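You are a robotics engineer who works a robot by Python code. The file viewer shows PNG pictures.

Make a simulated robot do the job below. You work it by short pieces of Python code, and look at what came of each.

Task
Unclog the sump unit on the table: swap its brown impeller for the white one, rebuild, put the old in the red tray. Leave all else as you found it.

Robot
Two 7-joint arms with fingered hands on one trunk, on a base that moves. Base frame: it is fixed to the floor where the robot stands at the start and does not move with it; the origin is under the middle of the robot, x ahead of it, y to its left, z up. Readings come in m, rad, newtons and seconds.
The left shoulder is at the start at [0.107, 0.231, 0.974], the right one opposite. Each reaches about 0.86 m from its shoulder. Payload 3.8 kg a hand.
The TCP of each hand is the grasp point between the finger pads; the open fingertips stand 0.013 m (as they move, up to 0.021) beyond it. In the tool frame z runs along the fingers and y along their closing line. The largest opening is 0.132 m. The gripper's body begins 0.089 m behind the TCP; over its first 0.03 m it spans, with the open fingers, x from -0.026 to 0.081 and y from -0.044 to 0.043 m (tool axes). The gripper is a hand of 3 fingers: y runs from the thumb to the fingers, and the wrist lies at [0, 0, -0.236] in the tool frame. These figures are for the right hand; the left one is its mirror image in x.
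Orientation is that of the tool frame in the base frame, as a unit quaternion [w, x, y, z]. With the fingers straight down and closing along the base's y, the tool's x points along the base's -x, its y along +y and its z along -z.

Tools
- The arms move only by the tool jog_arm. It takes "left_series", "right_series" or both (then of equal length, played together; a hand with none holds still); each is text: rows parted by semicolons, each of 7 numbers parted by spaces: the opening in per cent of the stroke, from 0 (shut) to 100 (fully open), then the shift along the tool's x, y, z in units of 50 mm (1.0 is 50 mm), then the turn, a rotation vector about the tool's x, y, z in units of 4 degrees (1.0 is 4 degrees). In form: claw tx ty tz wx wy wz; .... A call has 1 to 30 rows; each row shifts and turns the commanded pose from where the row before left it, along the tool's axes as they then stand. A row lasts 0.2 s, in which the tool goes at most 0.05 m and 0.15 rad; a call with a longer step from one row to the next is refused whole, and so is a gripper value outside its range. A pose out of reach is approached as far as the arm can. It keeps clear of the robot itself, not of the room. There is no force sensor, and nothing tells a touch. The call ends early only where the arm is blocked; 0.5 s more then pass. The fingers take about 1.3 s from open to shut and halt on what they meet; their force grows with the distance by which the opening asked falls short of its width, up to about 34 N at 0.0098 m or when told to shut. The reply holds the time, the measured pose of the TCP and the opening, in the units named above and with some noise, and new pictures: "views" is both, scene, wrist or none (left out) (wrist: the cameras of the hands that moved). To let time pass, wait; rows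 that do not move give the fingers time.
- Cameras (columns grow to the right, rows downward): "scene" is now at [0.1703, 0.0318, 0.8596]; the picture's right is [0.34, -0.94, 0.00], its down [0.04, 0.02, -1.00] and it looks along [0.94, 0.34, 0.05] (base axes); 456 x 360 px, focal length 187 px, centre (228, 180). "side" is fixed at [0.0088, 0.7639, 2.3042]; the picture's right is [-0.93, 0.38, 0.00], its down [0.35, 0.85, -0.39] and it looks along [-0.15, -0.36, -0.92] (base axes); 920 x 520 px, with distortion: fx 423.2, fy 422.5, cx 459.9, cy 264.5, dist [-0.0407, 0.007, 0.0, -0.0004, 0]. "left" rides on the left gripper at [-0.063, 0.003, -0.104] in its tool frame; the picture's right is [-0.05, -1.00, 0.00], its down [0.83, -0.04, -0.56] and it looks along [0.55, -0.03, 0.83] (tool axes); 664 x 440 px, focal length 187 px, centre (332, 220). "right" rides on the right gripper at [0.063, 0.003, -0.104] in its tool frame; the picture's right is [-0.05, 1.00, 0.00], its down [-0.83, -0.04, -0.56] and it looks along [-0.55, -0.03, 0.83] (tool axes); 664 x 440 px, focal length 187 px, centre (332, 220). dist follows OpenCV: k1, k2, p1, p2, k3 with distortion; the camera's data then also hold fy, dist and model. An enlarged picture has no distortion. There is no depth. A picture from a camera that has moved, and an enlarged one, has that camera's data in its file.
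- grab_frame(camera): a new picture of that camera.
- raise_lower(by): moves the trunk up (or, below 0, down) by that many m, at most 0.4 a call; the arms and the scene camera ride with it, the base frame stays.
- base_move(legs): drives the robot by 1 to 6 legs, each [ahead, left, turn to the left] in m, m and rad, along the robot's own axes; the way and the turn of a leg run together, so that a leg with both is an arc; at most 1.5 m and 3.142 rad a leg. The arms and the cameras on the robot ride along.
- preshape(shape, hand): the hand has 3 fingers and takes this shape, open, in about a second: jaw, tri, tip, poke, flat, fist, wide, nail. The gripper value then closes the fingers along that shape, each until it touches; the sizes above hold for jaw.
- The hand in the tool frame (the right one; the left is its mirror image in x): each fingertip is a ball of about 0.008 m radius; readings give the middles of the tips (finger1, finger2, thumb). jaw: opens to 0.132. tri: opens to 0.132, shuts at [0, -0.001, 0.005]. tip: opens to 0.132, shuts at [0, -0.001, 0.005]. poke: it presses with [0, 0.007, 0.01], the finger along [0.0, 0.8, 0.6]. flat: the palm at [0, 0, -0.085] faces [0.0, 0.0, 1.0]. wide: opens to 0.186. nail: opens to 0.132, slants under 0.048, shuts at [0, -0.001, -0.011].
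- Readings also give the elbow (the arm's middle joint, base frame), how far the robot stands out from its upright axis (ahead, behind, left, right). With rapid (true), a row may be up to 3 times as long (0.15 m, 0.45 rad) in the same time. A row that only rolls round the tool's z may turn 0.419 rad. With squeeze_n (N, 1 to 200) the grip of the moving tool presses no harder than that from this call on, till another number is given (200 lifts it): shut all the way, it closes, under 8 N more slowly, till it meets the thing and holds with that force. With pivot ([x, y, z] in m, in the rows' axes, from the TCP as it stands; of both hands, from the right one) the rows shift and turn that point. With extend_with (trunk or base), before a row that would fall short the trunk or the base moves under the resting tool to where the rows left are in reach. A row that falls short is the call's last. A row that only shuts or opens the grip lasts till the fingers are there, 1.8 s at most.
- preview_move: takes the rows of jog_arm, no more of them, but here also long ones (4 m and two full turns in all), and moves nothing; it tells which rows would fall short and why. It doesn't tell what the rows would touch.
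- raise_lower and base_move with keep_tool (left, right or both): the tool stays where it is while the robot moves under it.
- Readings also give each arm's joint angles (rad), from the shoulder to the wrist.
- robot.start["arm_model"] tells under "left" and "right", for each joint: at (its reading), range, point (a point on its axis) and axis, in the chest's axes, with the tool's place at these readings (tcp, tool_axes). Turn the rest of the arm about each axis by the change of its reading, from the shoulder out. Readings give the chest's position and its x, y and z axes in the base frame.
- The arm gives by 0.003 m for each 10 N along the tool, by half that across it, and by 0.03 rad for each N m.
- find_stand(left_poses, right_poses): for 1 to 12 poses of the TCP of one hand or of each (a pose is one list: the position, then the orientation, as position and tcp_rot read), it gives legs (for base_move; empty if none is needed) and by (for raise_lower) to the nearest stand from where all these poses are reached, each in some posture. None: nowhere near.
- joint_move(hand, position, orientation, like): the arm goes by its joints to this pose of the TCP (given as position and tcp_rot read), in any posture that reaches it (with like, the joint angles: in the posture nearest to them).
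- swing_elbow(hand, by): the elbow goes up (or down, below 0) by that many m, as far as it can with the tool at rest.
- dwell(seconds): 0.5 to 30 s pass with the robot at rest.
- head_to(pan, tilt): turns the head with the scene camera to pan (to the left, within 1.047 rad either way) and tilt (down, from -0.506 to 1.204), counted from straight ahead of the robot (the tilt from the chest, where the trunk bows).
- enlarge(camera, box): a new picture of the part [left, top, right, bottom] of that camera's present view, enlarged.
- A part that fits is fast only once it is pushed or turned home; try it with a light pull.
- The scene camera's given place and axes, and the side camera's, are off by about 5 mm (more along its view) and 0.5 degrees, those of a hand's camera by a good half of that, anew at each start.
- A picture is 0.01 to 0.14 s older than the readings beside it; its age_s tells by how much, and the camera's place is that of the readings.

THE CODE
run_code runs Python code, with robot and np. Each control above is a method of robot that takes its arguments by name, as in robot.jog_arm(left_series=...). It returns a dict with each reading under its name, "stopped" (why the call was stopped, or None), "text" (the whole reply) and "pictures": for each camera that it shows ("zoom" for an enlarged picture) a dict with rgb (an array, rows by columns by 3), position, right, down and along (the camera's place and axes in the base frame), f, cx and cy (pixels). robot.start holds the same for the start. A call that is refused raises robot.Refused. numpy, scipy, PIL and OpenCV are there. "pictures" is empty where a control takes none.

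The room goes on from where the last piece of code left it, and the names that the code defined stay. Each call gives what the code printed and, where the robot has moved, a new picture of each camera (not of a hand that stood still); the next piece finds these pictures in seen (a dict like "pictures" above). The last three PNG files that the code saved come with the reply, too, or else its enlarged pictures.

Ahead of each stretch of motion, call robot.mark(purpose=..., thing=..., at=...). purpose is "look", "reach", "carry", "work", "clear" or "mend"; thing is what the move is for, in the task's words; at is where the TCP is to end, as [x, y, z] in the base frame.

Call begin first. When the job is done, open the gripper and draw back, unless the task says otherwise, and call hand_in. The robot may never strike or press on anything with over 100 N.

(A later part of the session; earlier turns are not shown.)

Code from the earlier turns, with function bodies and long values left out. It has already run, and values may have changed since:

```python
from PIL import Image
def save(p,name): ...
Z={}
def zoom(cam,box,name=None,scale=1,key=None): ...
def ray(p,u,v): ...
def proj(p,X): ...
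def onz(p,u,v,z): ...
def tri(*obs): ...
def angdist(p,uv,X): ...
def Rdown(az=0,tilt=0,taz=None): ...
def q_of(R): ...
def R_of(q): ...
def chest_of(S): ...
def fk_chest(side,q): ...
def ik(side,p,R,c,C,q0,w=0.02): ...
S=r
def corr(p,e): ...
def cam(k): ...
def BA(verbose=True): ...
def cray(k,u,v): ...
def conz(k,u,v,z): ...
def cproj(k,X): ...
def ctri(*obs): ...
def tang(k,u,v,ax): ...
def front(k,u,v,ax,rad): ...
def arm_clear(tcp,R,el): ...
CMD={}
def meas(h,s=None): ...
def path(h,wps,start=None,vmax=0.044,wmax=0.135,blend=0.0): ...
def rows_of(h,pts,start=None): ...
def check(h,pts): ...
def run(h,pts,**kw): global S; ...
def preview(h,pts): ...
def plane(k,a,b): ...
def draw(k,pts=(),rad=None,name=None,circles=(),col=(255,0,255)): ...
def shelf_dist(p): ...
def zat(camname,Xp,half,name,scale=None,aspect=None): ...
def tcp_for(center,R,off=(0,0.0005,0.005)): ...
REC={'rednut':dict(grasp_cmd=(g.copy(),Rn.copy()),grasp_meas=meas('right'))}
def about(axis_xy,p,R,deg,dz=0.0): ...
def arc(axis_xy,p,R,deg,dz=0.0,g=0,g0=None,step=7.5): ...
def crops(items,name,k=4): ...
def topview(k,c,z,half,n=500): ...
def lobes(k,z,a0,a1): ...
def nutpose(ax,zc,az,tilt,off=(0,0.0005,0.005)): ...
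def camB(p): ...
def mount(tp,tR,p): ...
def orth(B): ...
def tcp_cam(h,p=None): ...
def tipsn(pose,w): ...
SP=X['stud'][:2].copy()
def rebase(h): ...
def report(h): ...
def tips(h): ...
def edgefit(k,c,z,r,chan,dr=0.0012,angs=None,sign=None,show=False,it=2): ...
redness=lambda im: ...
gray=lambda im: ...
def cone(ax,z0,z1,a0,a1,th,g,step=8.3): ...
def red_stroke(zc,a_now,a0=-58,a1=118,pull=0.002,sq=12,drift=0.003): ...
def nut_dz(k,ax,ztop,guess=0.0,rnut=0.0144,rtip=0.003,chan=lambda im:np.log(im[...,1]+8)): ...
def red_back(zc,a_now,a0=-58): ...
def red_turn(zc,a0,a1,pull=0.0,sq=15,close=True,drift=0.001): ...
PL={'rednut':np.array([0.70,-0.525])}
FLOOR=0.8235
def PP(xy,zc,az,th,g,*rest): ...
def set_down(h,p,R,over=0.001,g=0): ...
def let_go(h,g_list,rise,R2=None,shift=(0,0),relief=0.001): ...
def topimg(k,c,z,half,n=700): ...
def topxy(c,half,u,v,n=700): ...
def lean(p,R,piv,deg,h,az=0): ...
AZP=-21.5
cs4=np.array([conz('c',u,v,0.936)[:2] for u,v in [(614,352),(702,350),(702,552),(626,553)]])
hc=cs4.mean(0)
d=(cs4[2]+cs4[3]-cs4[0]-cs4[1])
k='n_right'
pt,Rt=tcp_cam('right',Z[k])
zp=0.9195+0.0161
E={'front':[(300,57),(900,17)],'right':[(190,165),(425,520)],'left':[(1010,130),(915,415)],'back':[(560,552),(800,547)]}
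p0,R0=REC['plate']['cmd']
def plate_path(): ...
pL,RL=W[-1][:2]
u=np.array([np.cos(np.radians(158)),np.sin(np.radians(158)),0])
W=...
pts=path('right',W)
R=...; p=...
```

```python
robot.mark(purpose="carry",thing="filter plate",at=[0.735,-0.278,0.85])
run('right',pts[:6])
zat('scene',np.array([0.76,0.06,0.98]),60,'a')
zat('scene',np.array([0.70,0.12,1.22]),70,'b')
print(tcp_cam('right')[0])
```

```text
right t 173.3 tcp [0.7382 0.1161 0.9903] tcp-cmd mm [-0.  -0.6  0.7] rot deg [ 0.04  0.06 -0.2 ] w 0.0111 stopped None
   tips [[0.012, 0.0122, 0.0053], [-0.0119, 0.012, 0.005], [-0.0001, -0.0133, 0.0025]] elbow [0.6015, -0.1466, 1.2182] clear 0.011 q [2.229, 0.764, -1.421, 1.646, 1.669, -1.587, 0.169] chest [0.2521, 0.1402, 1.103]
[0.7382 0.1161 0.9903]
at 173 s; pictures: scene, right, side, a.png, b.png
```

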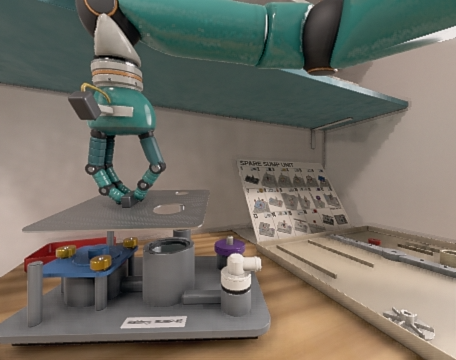

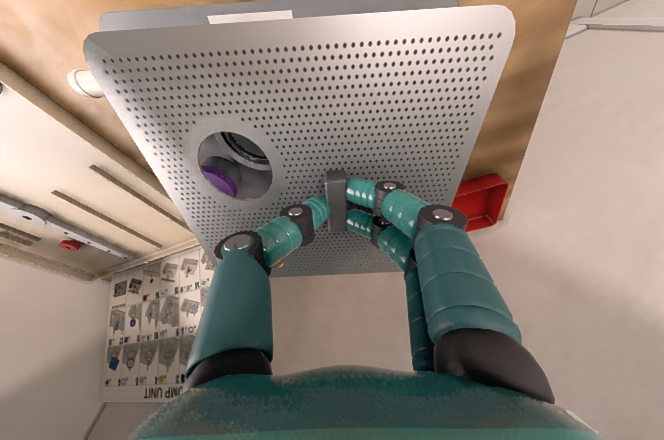

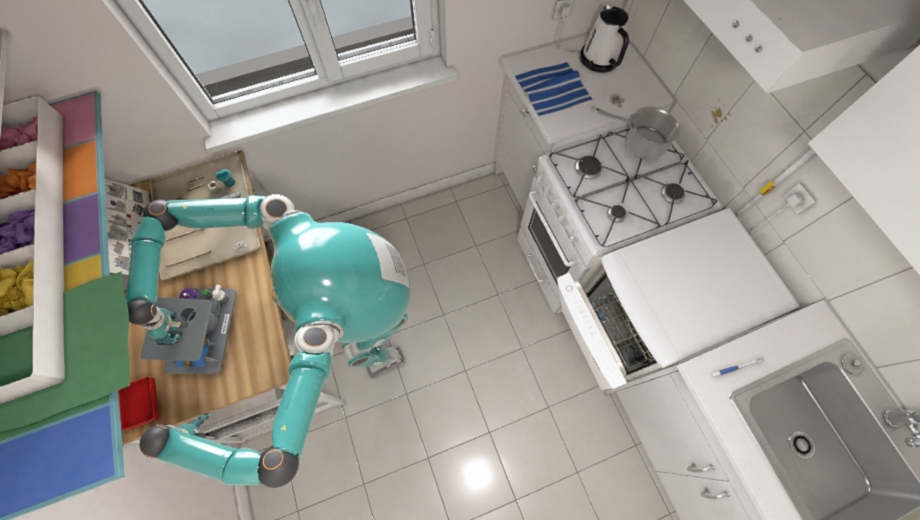

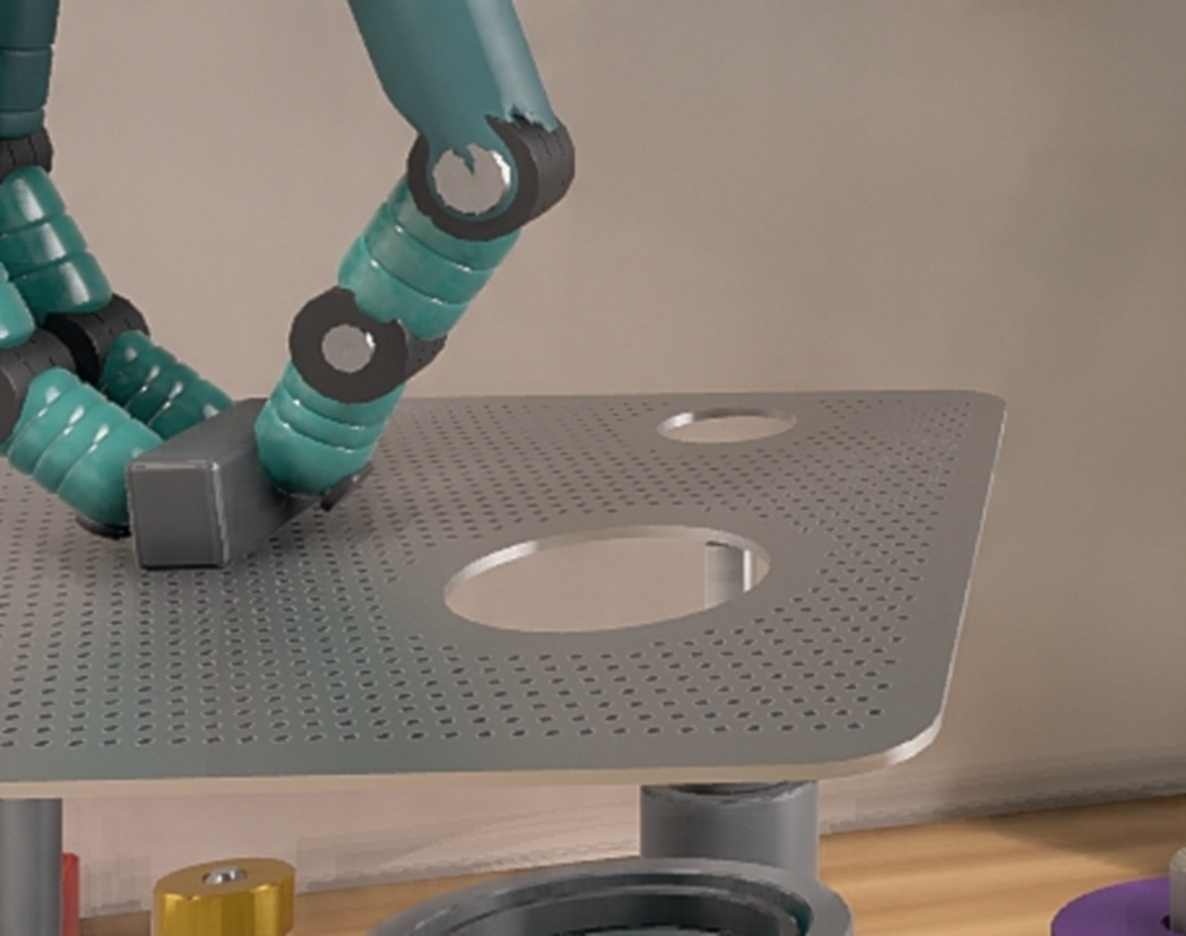

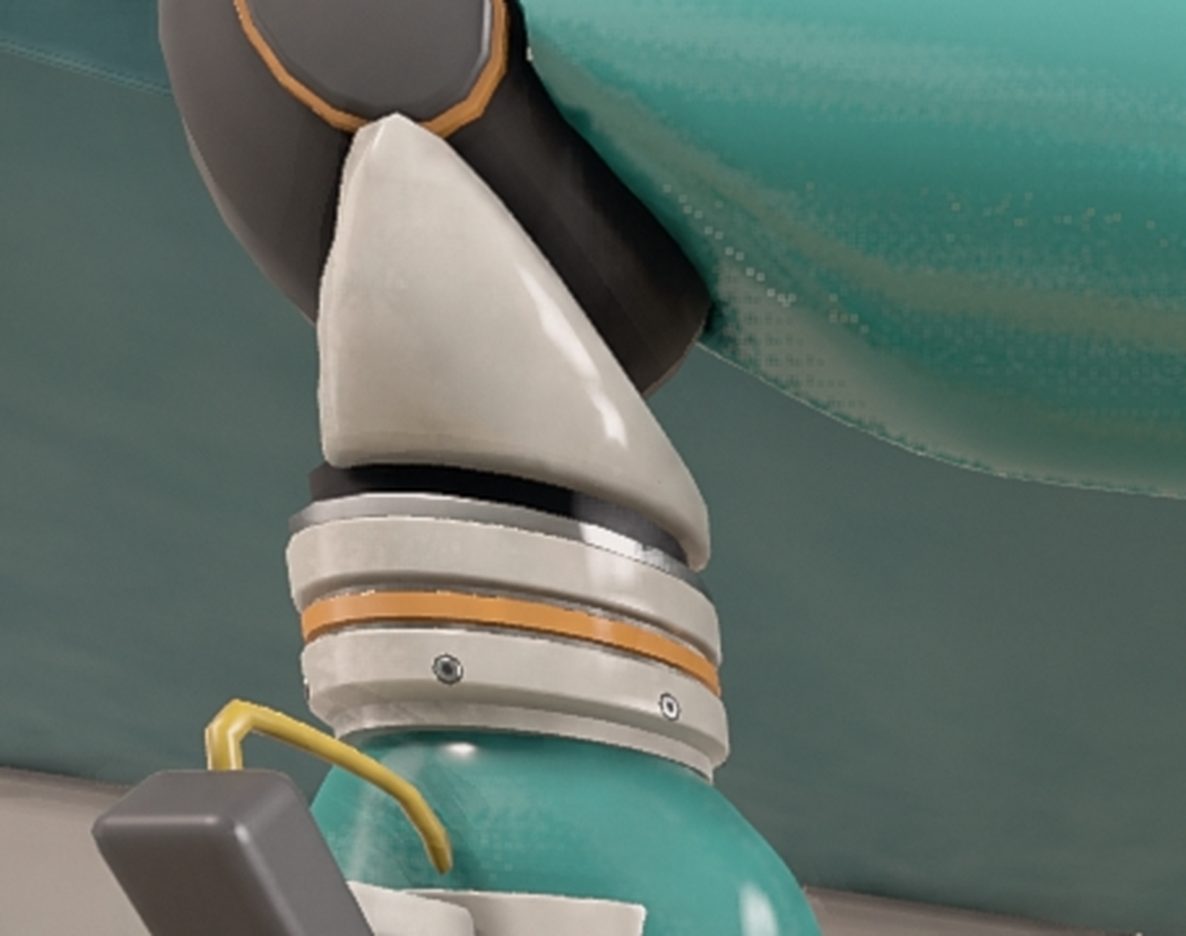

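```python
REC['plate']['lean']=CMD['right']; REC['plate']['liftpts']=pts[:8]
W=[(pL+u*0.03+[0,0,0.001],RL,0,0.02),((0.665,0.0,0.99),Rdown(-17,11),0,0.035),((0.66,-0.13,0.985),Rdown(-8,7),0),((0.705,-0.25,0.94),Rdown(0,2),0),((0.731,-0.280,0.875),Rdown(0,2),0,0.03)]
pts2=path('right',W); check('right',pts2)
run('right',pts2); rebase('right')
p=dict(robot.grab_frame(camera='right')['pictures']['right'],cam='right'); Z['r1']=p
Image.fromarray(p['rgb']).resize((1328,880),Image.LANCZOS).save('r1.png')
zat('scene',np.array([0.73,-0.28,0.84]),100,'a')
zat('side',np.array([0.68,-0.3,0.84]),100,'b')
```

```text
rows 16 shelf clearance 0.013 at row 0 ik err 0.0000 q [ 1.78  1.61 -1.48  1.66  1.75 -1.32 -1.13] elbow [ 0.446 -0.377  1.169]
right t 177.0 tcp [ 0.7295 -0.2801  0.8768] tcp-cmd mm [-1.5 -0.1  1.8] rot deg [-0.08  0.37 -0.13] w 0.011 stopped None
   tips [[0.012, 0.0122, 0.0053], [-0.0119, 0.012, 0.005], [-0.0001, -0.0133, 0.0025]] elbow [0.4461, -0.3784, 1.1714] clear 0.099 q [1.777, 1.604, -1.487, 1.656, 1.749, -1.33, -1.131] chest [0.251, 0.1387, 1.1031]
at 177 s; pictures: scene, right, side, r1.png, a.png, b.png
```

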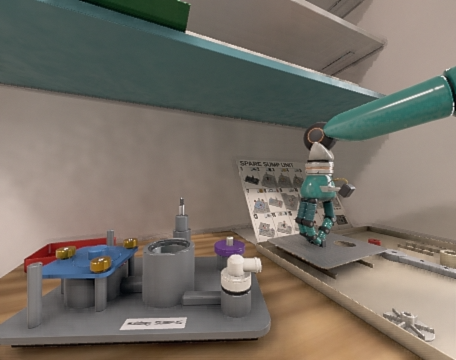

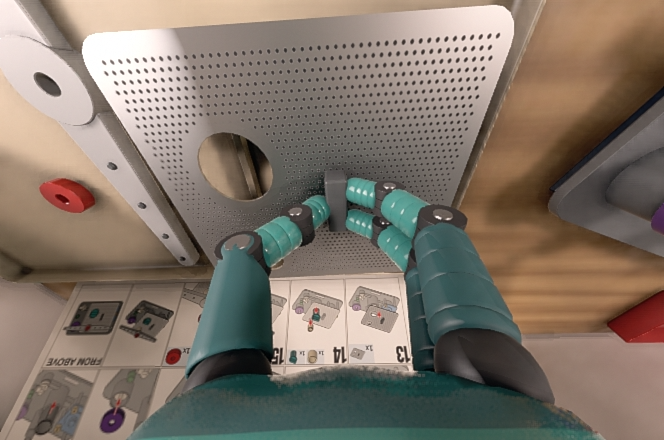

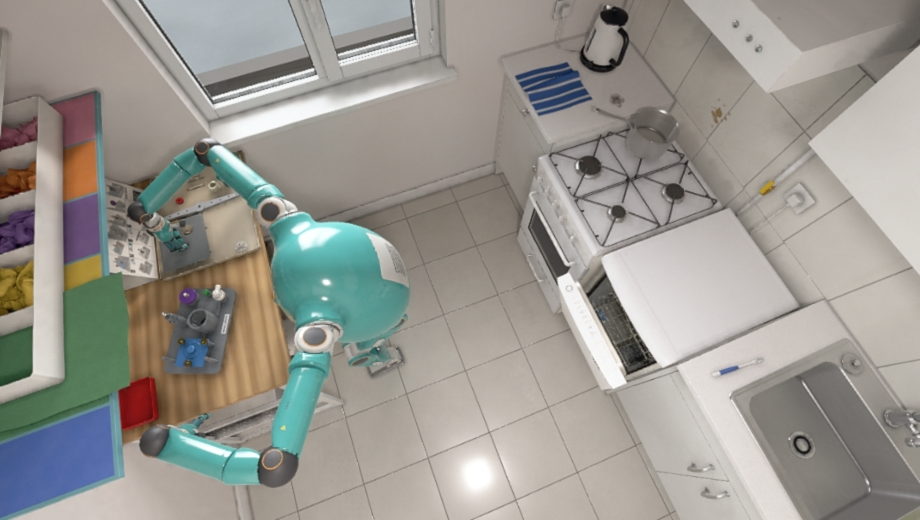

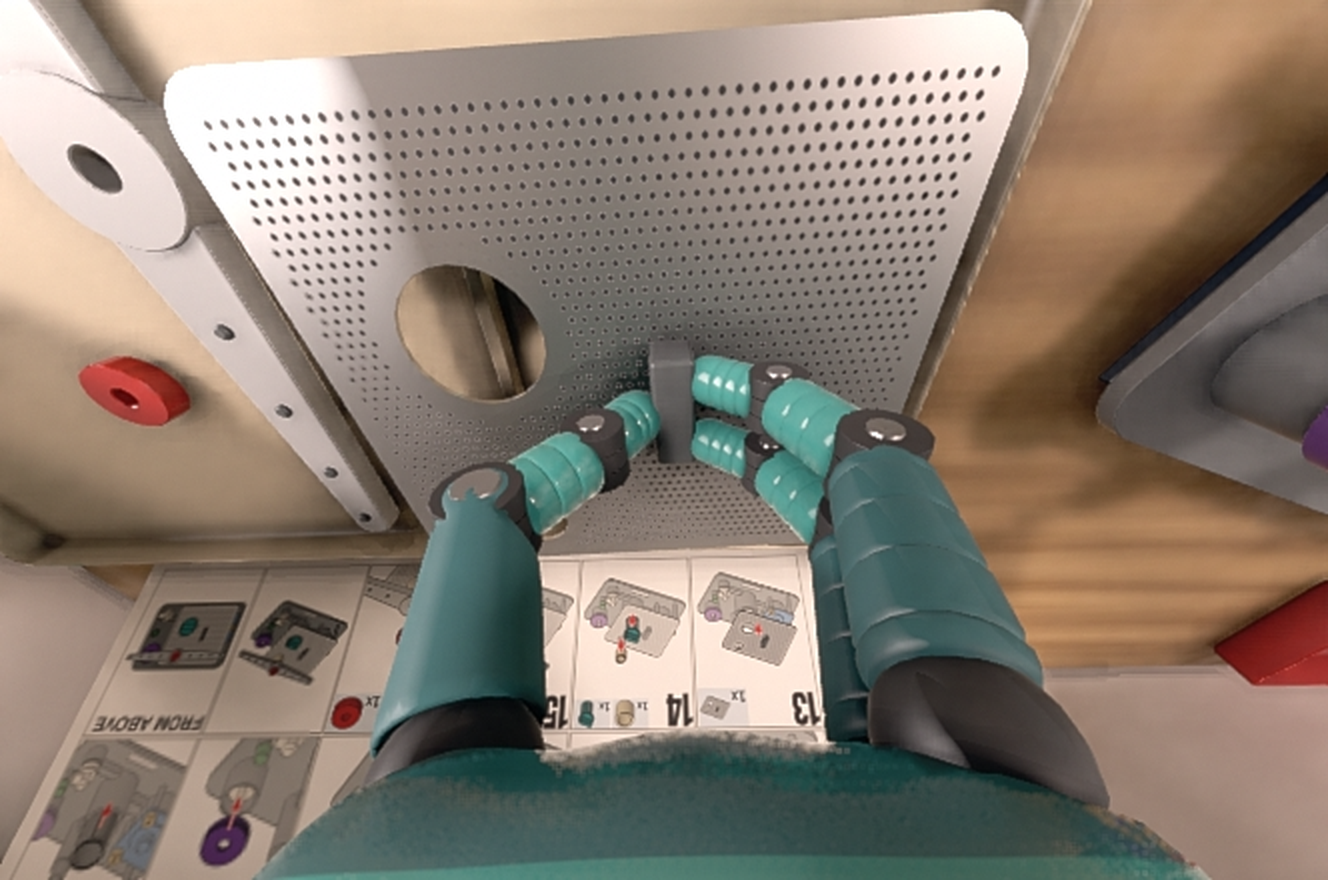

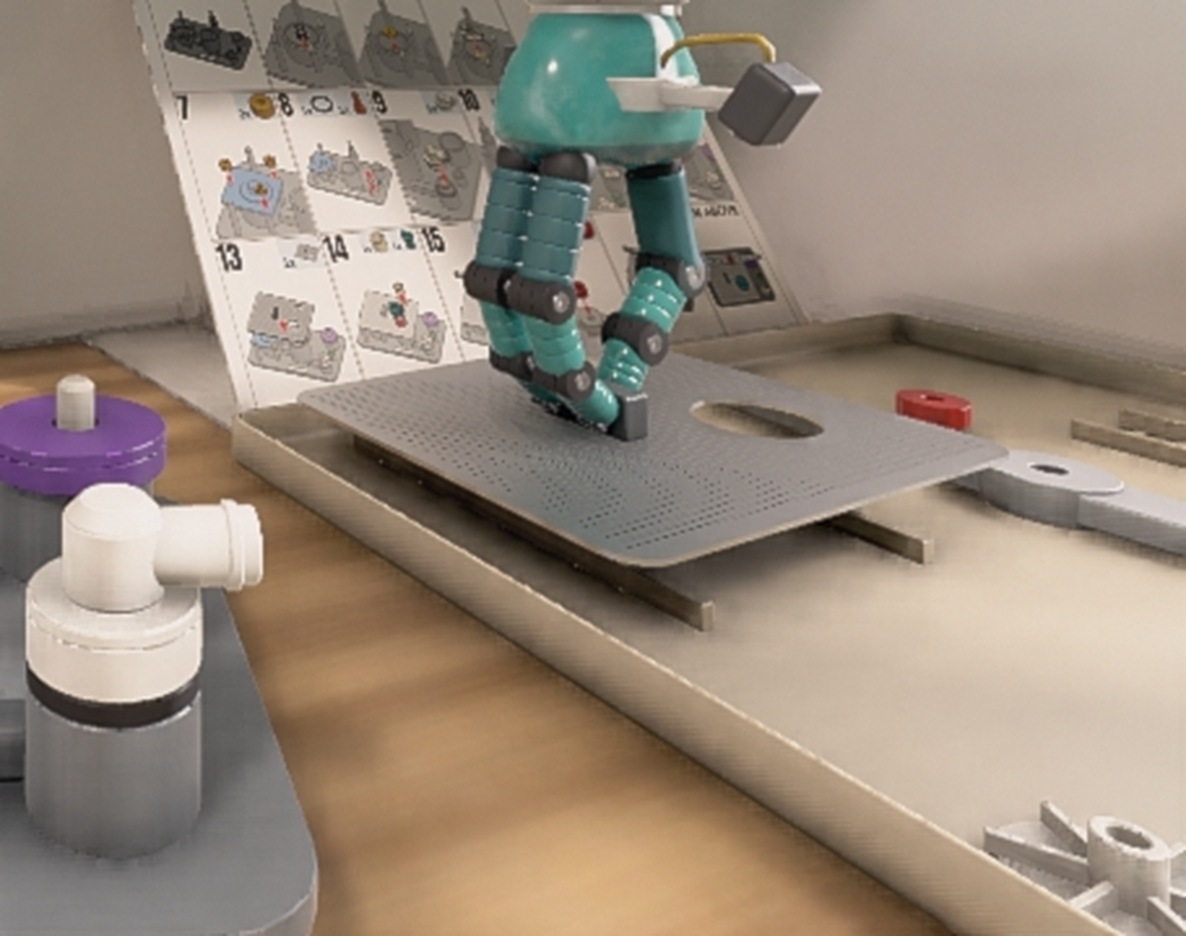

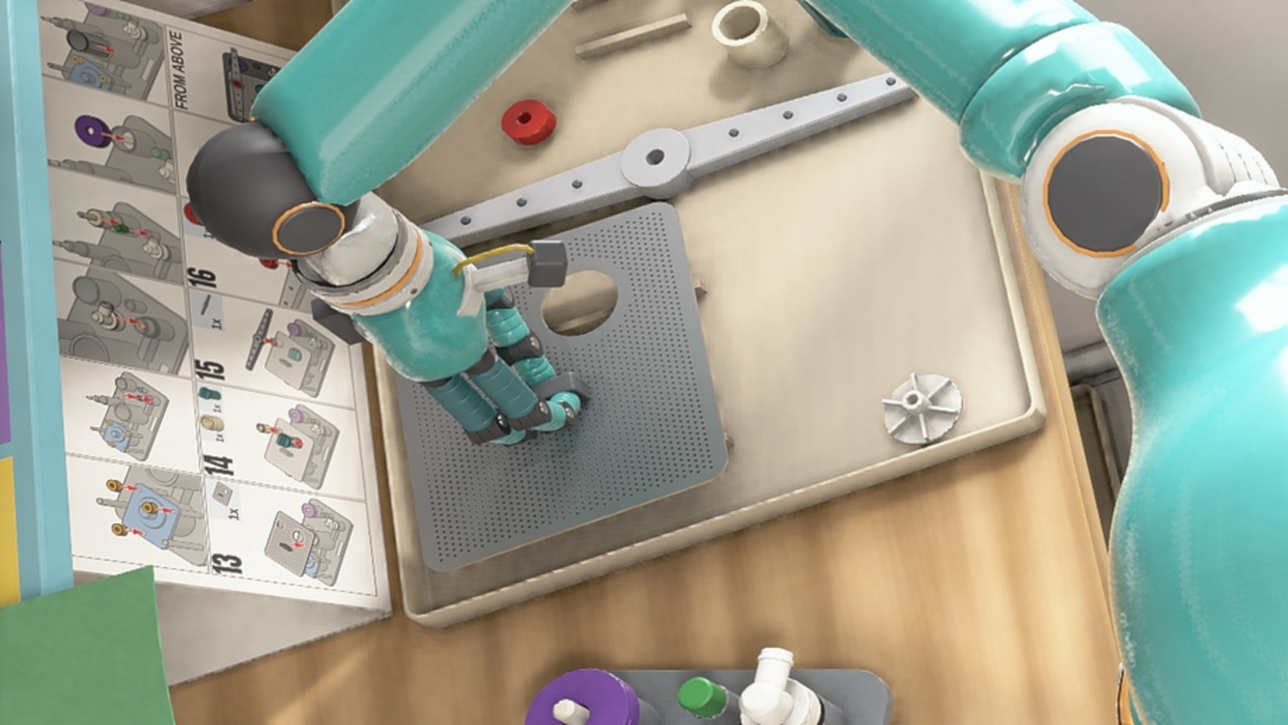

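```python
for uv in [(1088,10),(1000,215),(925,400),(1072,10),(100,540),(400,535),(100,560),(400,555)]:
    print(uv,np.round(conz('r1',uv[0]/2,uv[1]/2,0.84),4))
print('arm hub edge',conz('r1',187/2,205/2,0.8395))
pt,Rt=CMD['right']; print(pt, np.round(pt+np.array([[0.091,0.088,0.015],[0.091,-0.12,0.015],[-0.09,0.088,0.021],[-0.09,-0.12,0.021]])@Rt.T,4))
zat('scene',np.array([0.745,0.155,0.895]),62,'cs')
zat('side',np.array([0.745,0.155,0.9]),40,'cd')
zat('left',np.array([0.745,0.155,0.9]),70,'cl')
```

```text
(1088, 10) [ 0.6364 -0.1713  0.84  ]
(1000, 215) [ 0.6807 -0.1725  0.84  ]
(925, 400) [ 0.7487 -0.1724  0.84  ]
(1072, 10) [ 0.6362 -0.1754  0.84  ]
(100, 540) [ 0.8167 -0.6074  0.84  ]
(400, 535) [ 0.8215 -0.4359  0.84  ]
(100, 560) [ 0.8339 -0.6242  0.84  ]
(400, 555) [ 0.8389 -0.4441  0.84  ]
arm hub edge [ 0.6646 -0.4308  0.8395]
[ 0.7295 -0.2801  0.8768] [[ 0.6392 -0.1919  0.8591]
 [ 0.6387 -0.3999  0.8594]
 [ 0.8203 -0.1923  0.8583]
 [ 0.8198 -0.4003  0.8586]]
at 177 s; pictures: cs.png, cd.png, cl.png
```

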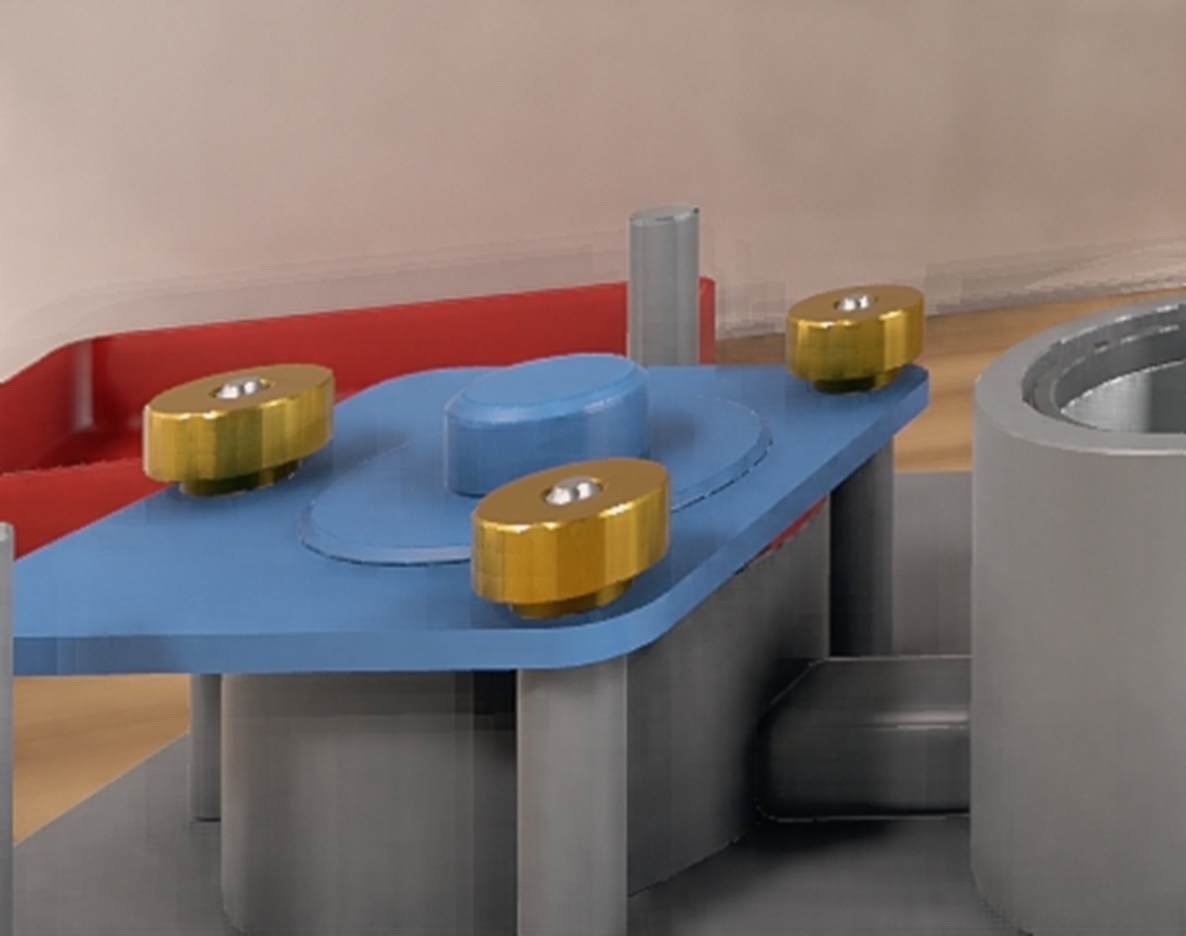

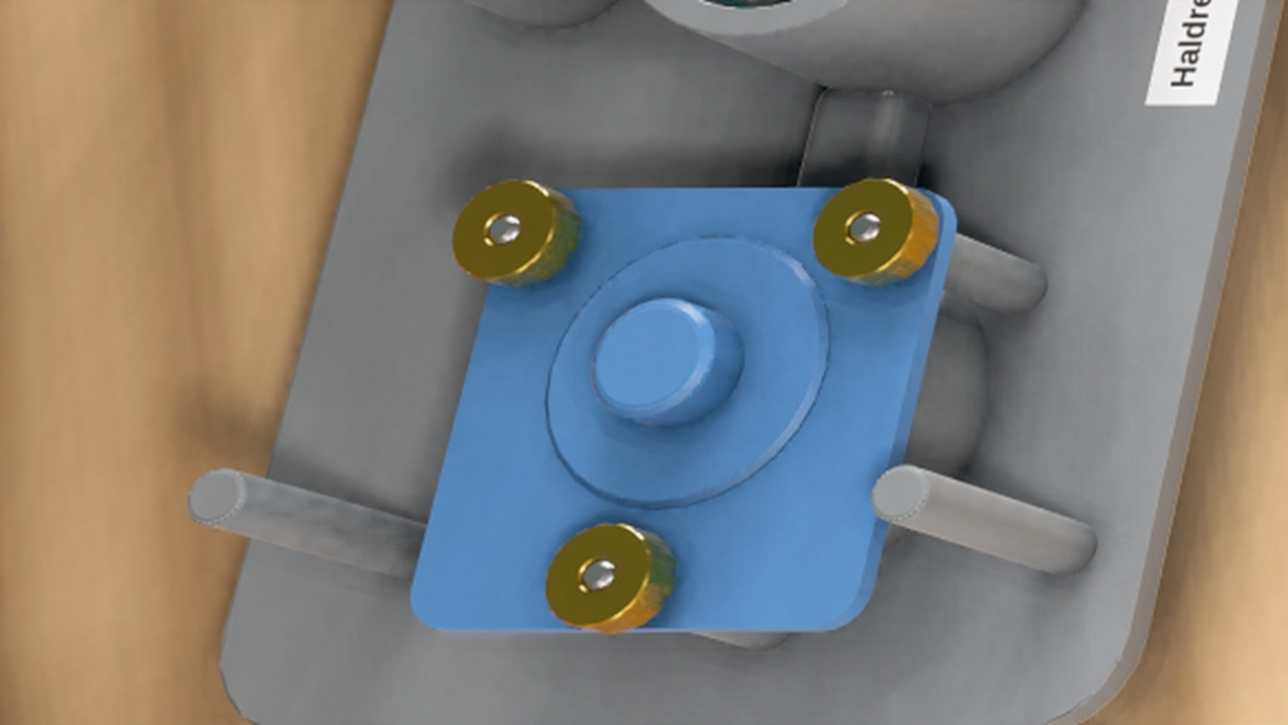

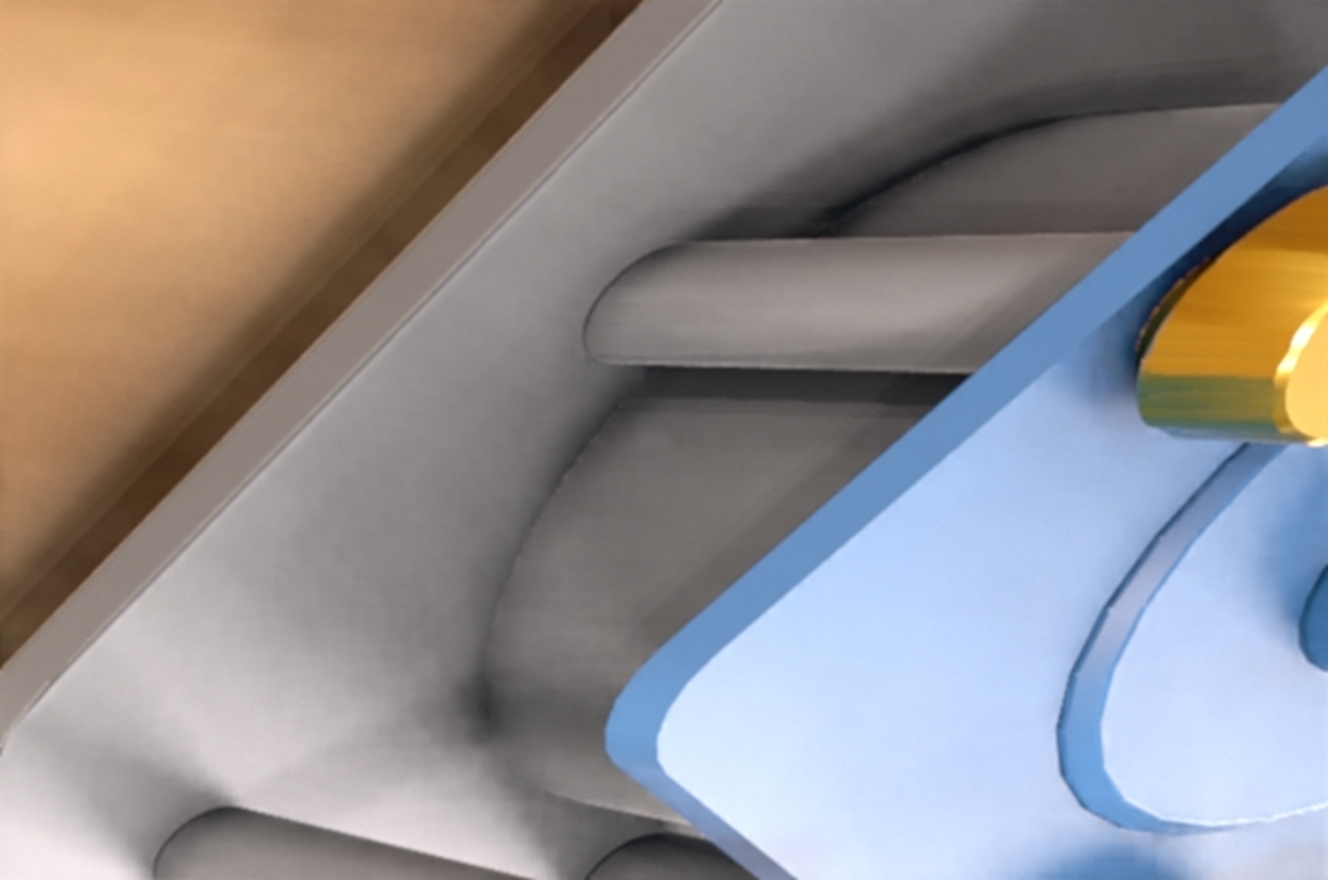

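```python
N={}
obs={'L':[('cs',240,390),('cd',597,576)],'F':[('cs',571,492),('cd',863,229)],'B':[('cs',855,303),('cd',502,230)],
     'boss':[('cs',549,387),('cd',652,357)],'postB':[('cs',664,213),('cd',216,497)]}
for n,o in obs.items():
    r=ctri(*o); print(n,r); N[n]=r[0] if isinstance(r,tuple) else r
print('postF',conz('cd',900,492,0.9175))
# cover corners / edges
for z in (0.896,0.898):
    print(z,[np.round(conz('cd',u_,v_,z),4).tolist() for u_,v_ in [(570,188),(820,187),(430,630),(830,630),(484,295),(418,570),(940,260),(870,560)]])
print([np.round(conz('cs',u_,v_,0.897),4).tolist() for u_,v_ in [(50,635),(450,630),(700,560),(880,425)]])
# vertical sizes at front nut
F=N['F']; d=F[:2]-cam('cs')['position'][:2]; d/=np.linalg.norm(d)
def zon(k,u,v,xy):
    o=cam(k)['position']; r=cray(k,u,v); r=r[1] if isinstance(r,tuple) else r
    t=(np.array(xy)-o[:2])@r[:2]/(r[:2]@r[:2]); return (o+t*r)
for nm,uv in [('left edge',(472,530)),('right edge',(669,500))]:
    X_=zon('cs',*uv,F[:2]); print(nm,X_,np.linalg.norm(X_[:2]-F[:2]))
print('collar',[np.linalg.norm(zon('cs',*uv,F[:2])[:2]-F[:2]) for uv in [(510,605),(633,585)]])
print('knurl top/bot front',zon('cs',571,522,F[:2]-d*0.0115),zon('cs',571,598,F[:2]-d*0.0115),'collar bot',zon('cs',571,616,F[:2]-d*0.007))
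```

```text
L (array([0.755 , 0.2027, 0.9114]), array([0.0003, 0.0003]))
F (array([0.6912, 0.1487, 0.9113]), array([0.0004, 0.0004]))
B (array([0.7636, 0.1193, 0.9114]), array([0.0003, 0.0003]))
boss (array([0.7375, 0.1597, 0.9114]), array([0.0004, 0.0004]))
postB (array([0.8251, 0.1568, 0.9162]), array([0.0002, 0.0002]))
postF [0.6899 0.2112 0.9175]
0.896 [[0.7571, 0.108, 0.896], [0.7062, 0.1286, 0.896], [0.7982, 0.1942, 0.896], [0.719, 0.2267, 0.896], [0.7777, 0.1249, 0.896], [0.7989, 0.1802, 0.896], [0.6844, 0.1549, 0.896], [0.7088, 0.2149, 0.896]]
0.898 [[0.756, 0.1089, 0.898], [0.7052, 0.1295, 0.898], [0.7971, 0.195, 0.898], [0.718, 0.2275, 0.898], [0.7766, 0.1259, 0.898], [0.7978, 0.1811, 0.898], [0.6835, 0.1558, 0.898], [0.7078, 0.2157, 0.898]]
[[0.7065, 0.2076, 0.897], [0.6873, 0.1614, 0.897], [0.6967, 0.1349, 0.897], [0.7406, 0.1145, 0.897]]
left edge [0.6889 0.1594 0.9088] 0.010926518386183966
right edge [0.6927 0.138  0.9075] 0.010782970891419117
collar [np.float64(0.0069075765502184345), np.float64(0.0066558471771723535)]
knurl top/bot front [0.6798 0.147  0.9113] [0.6798 0.147  0.9016] collar bot [0.6843 0.1478 0.8974]
at 177 s; pictures: none, as the robot has not moved
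```

```python
Rp=Rdown(0,2)
set_down('right',np.array([0.731,-0.281,0.8515]),Rp,over=0.001)
print(tcp_cam('right')[0])
zat('scene',np.array([0.70,-0.27,0.835]),60,'a')
```

```text
right t 178.2 tcp [ 0.7314 -0.2809  0.8533] tcp-cmd mm [0.4 0.1 2.8] rot deg [ 0.13 -0.52 -0.16] w 0.0111 stopped None
   tips [[0.012, 0.0122, 0.0053], [-0.0119, 0.012, 0.005], [-0.0001, -0.0133, 0.0025]] elbow [0.4476, -0.3808, 1.16] clear 0.121 q [1.728, 1.592, -1.494, 1.655, 1.728, -1.264, -1.129] chest [0.2505, 0.1388, 1.1032]
[ 0.7314 -0.2809  0.8533]
at 178 s; pictures: scene, right, side, a.png
```

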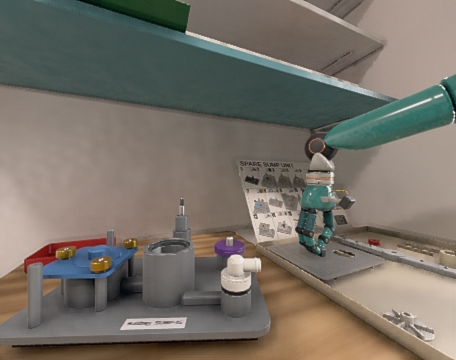

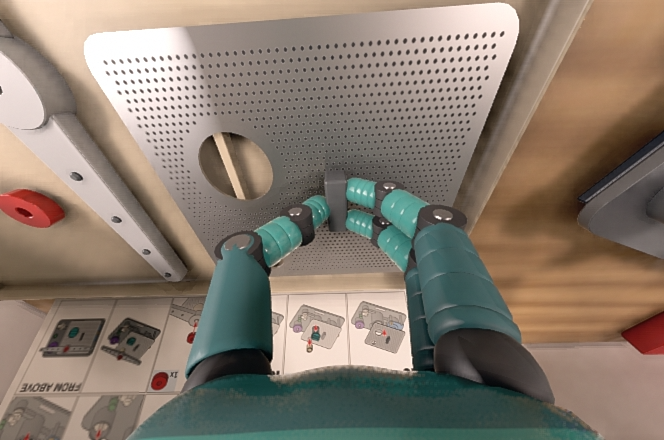

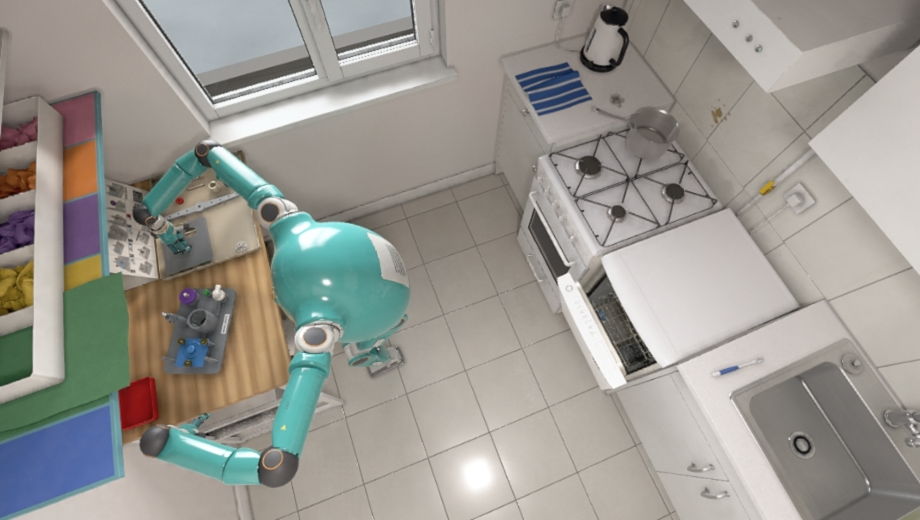

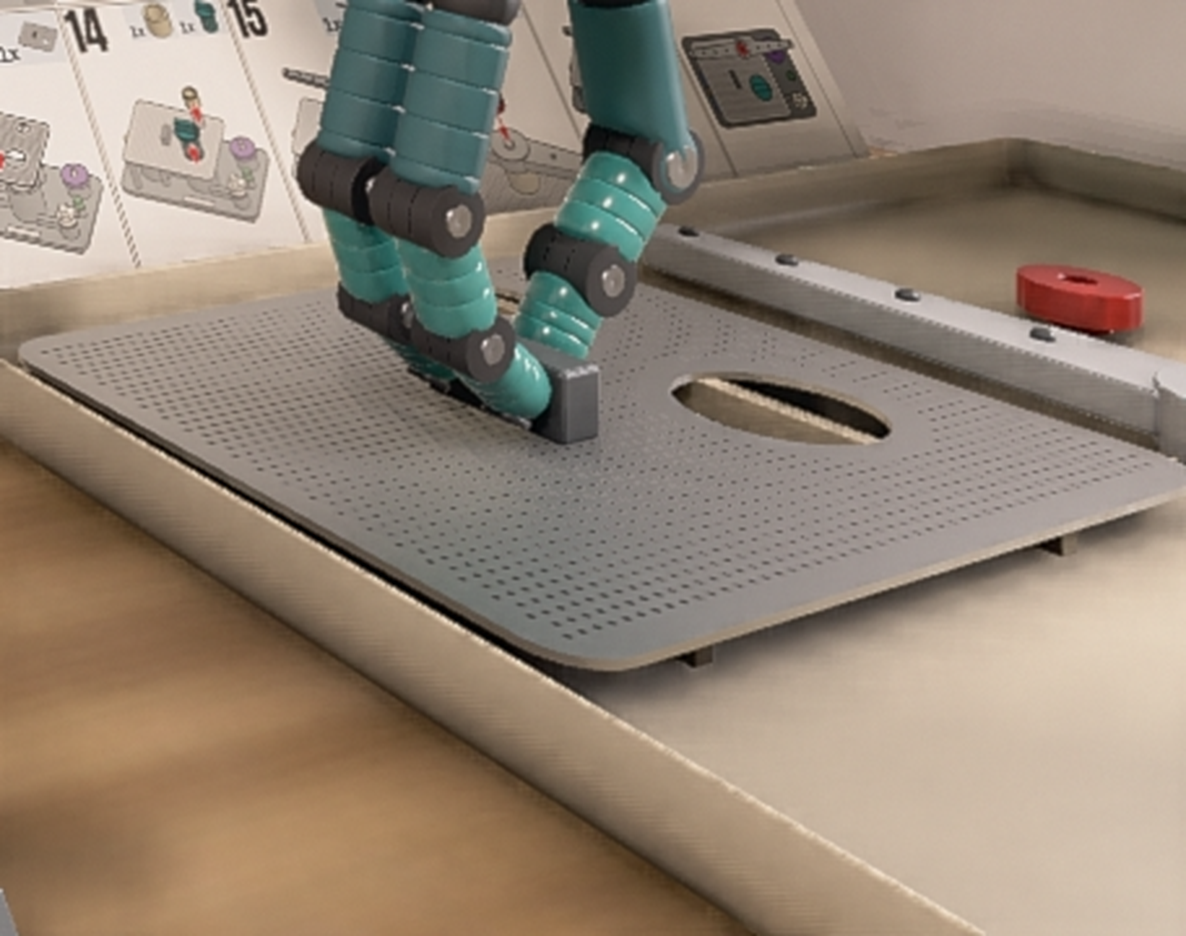

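```python
PL['plate']=np.array([0.7314,-0.2809]); REC['plate']['tray']=tcp_cam('right'); REC['plate']['traycmd']=CMD['right']
robot.mark(purpose="clear",thing="filter plate",at=[0.725,-0.275,0.89])
let_go('right',[12,22],0.036,shift=(-0.005,0.005),relief=0.002)
rebase('right')
F=N['F']
def Rz(az): return Rdown(az,0)
W=[((0.70,-0.20,0.955),Rz(-40),22),((0.685,-0.02,0.97),Rz(-105),22),((0.690,0.12,0.962),Rz(-160),22),((F[0],F[1],0.938),Rz(-182),22)]
pts=path('right',W); check('right',pts); preview('right',pts)
c,C=chest_of(S)
for nm in 'FLB':
    q=np.array(S['right_joint angles'])
    for p_,R_,g_ in pts: q,e,el,sh=ik('right',p_,R_,c,C,q)
    q,e,el,sh=ik('right',np.r_[N[nm][:2],0.917],Rz(-182),c,C,q); print(nm,np.round(q,2),e,el)
```

```text
right t 180.1 tcp [ 0.7281 -0.2751  0.8882] tcp-cmd mm [2.1 0.9 1.7] rot deg [-0.01 -0.52 -0.04] w 0.0298 stopped None
   tips [[0.013, 0.0231, 0.0059], [-0.012, 0.0216, 0.0041], [-0.0001, -0.0229, 0.0036]] elbow [0.4404, -0.3789, 1.1724] clear 0.090 q [1.775, 1.621, -1.452, 1.684, 1.747, -1.347, -1.114] chest [0.2509, 0.1388, 1.1031]
rows 26 shelf clearance 0.028 at row 17 ik err 0.0002 q [ 2.25  0.71 -1.58  1.64  1.9  -1.38  2.96] elbow [ 0.602 -0.133  1.22 ]
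every row is in reach
right fingertips at the last pose, as now bent (base frame): [[0.701, 0.123, 0.93], [0.677, 0.125, 0.93], [0.691, 0.17, 0.931]]
F [ 2.22  0.7  -1.6   1.65  1.87 -1.35  2.98] 1.940308897325471e-06 [ 0.6053 -0.132   1.2099]
L [ 2.21  0.46 -1.59  1.19  1.9  -1.42  2.77] 4.1255150958307504e-05 [ 0.6112 -0.0572  1.1875]
B [ 2.18  0.69 -1.61  1.39  1.88 -1.4   2.72] 1.346563051868612e-06 [ 0.6093 -0.1334  1.1945]
at 180 s; pictures: scene, right, side
```

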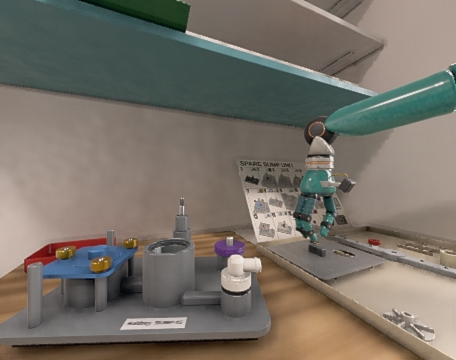

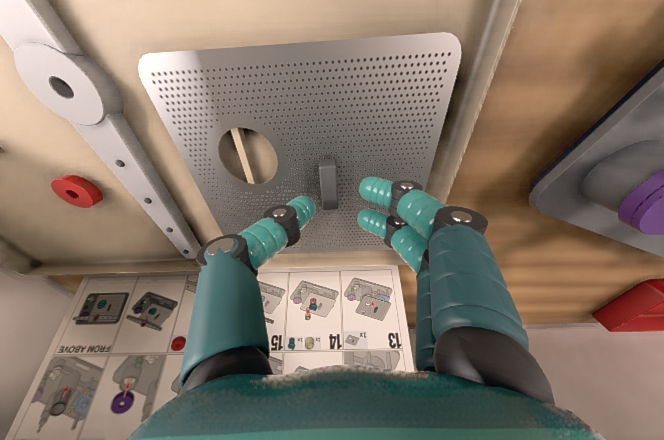

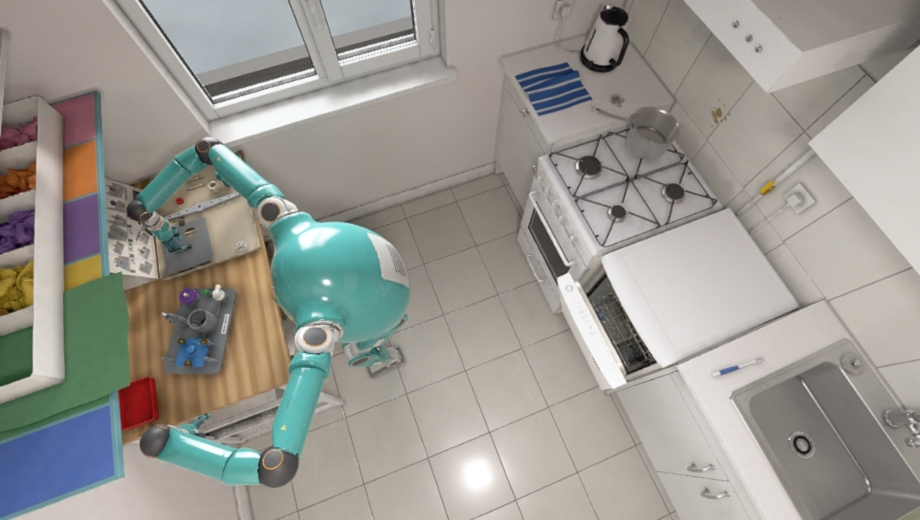

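```python
robot.mark(purpose="reach",thing="front brass nut of the pump cover",at=[0.691,0.149,0.917])
W=[((0.70,-0.20,0.955),Rz(-38),22),((0.683,-0.02,0.97),Rz(-100),22),((0.688,0.12,0.96),Rz(-153),22),((F[0],F[1],0.934),Rz(-174),22)]
pts=path('right',W); check('right',pts)
run('right',pts); rebase('right')
zat('scene',np.array([0.70,0.15,0.925]),62,'s1')
zat('right',np.array([0.71,0.155,0.912]),130,'h1')
print(CMD['right'][0])
```

```text
rows 24 shelf clearance 0.029 at row 15 ik err 0.0002 q [ 2.24  0.71 -1.58  1.64  1.89 -1.39  2.83] elbow [ 0.603 -0.133  1.216]
right t 185.3 tcp [0.69   0.1463 0.9319] tcp-cmd mm [-1.2 -2.4 -2.1] rot deg [ 0.15  0.11 -0.05] w 0.0296 stopped None
   tips [[0.013, 0.0231, 0.0059], [-0.012, 0.0216, 0.0041], [-0.0001, -0.0229, 0.0036]] elbow [0.5996, -0.1329, 1.2198] clear 0.047 q [2.251, 0.717, -1.606, 1.658, 1.902, -1.358, 2.826] chest [0.2506, 0.1389, 1.1037]
[0.69   0.1463 0.9319]
at 185 s; pictures: scene, right, side, s1.png, h1.png
```

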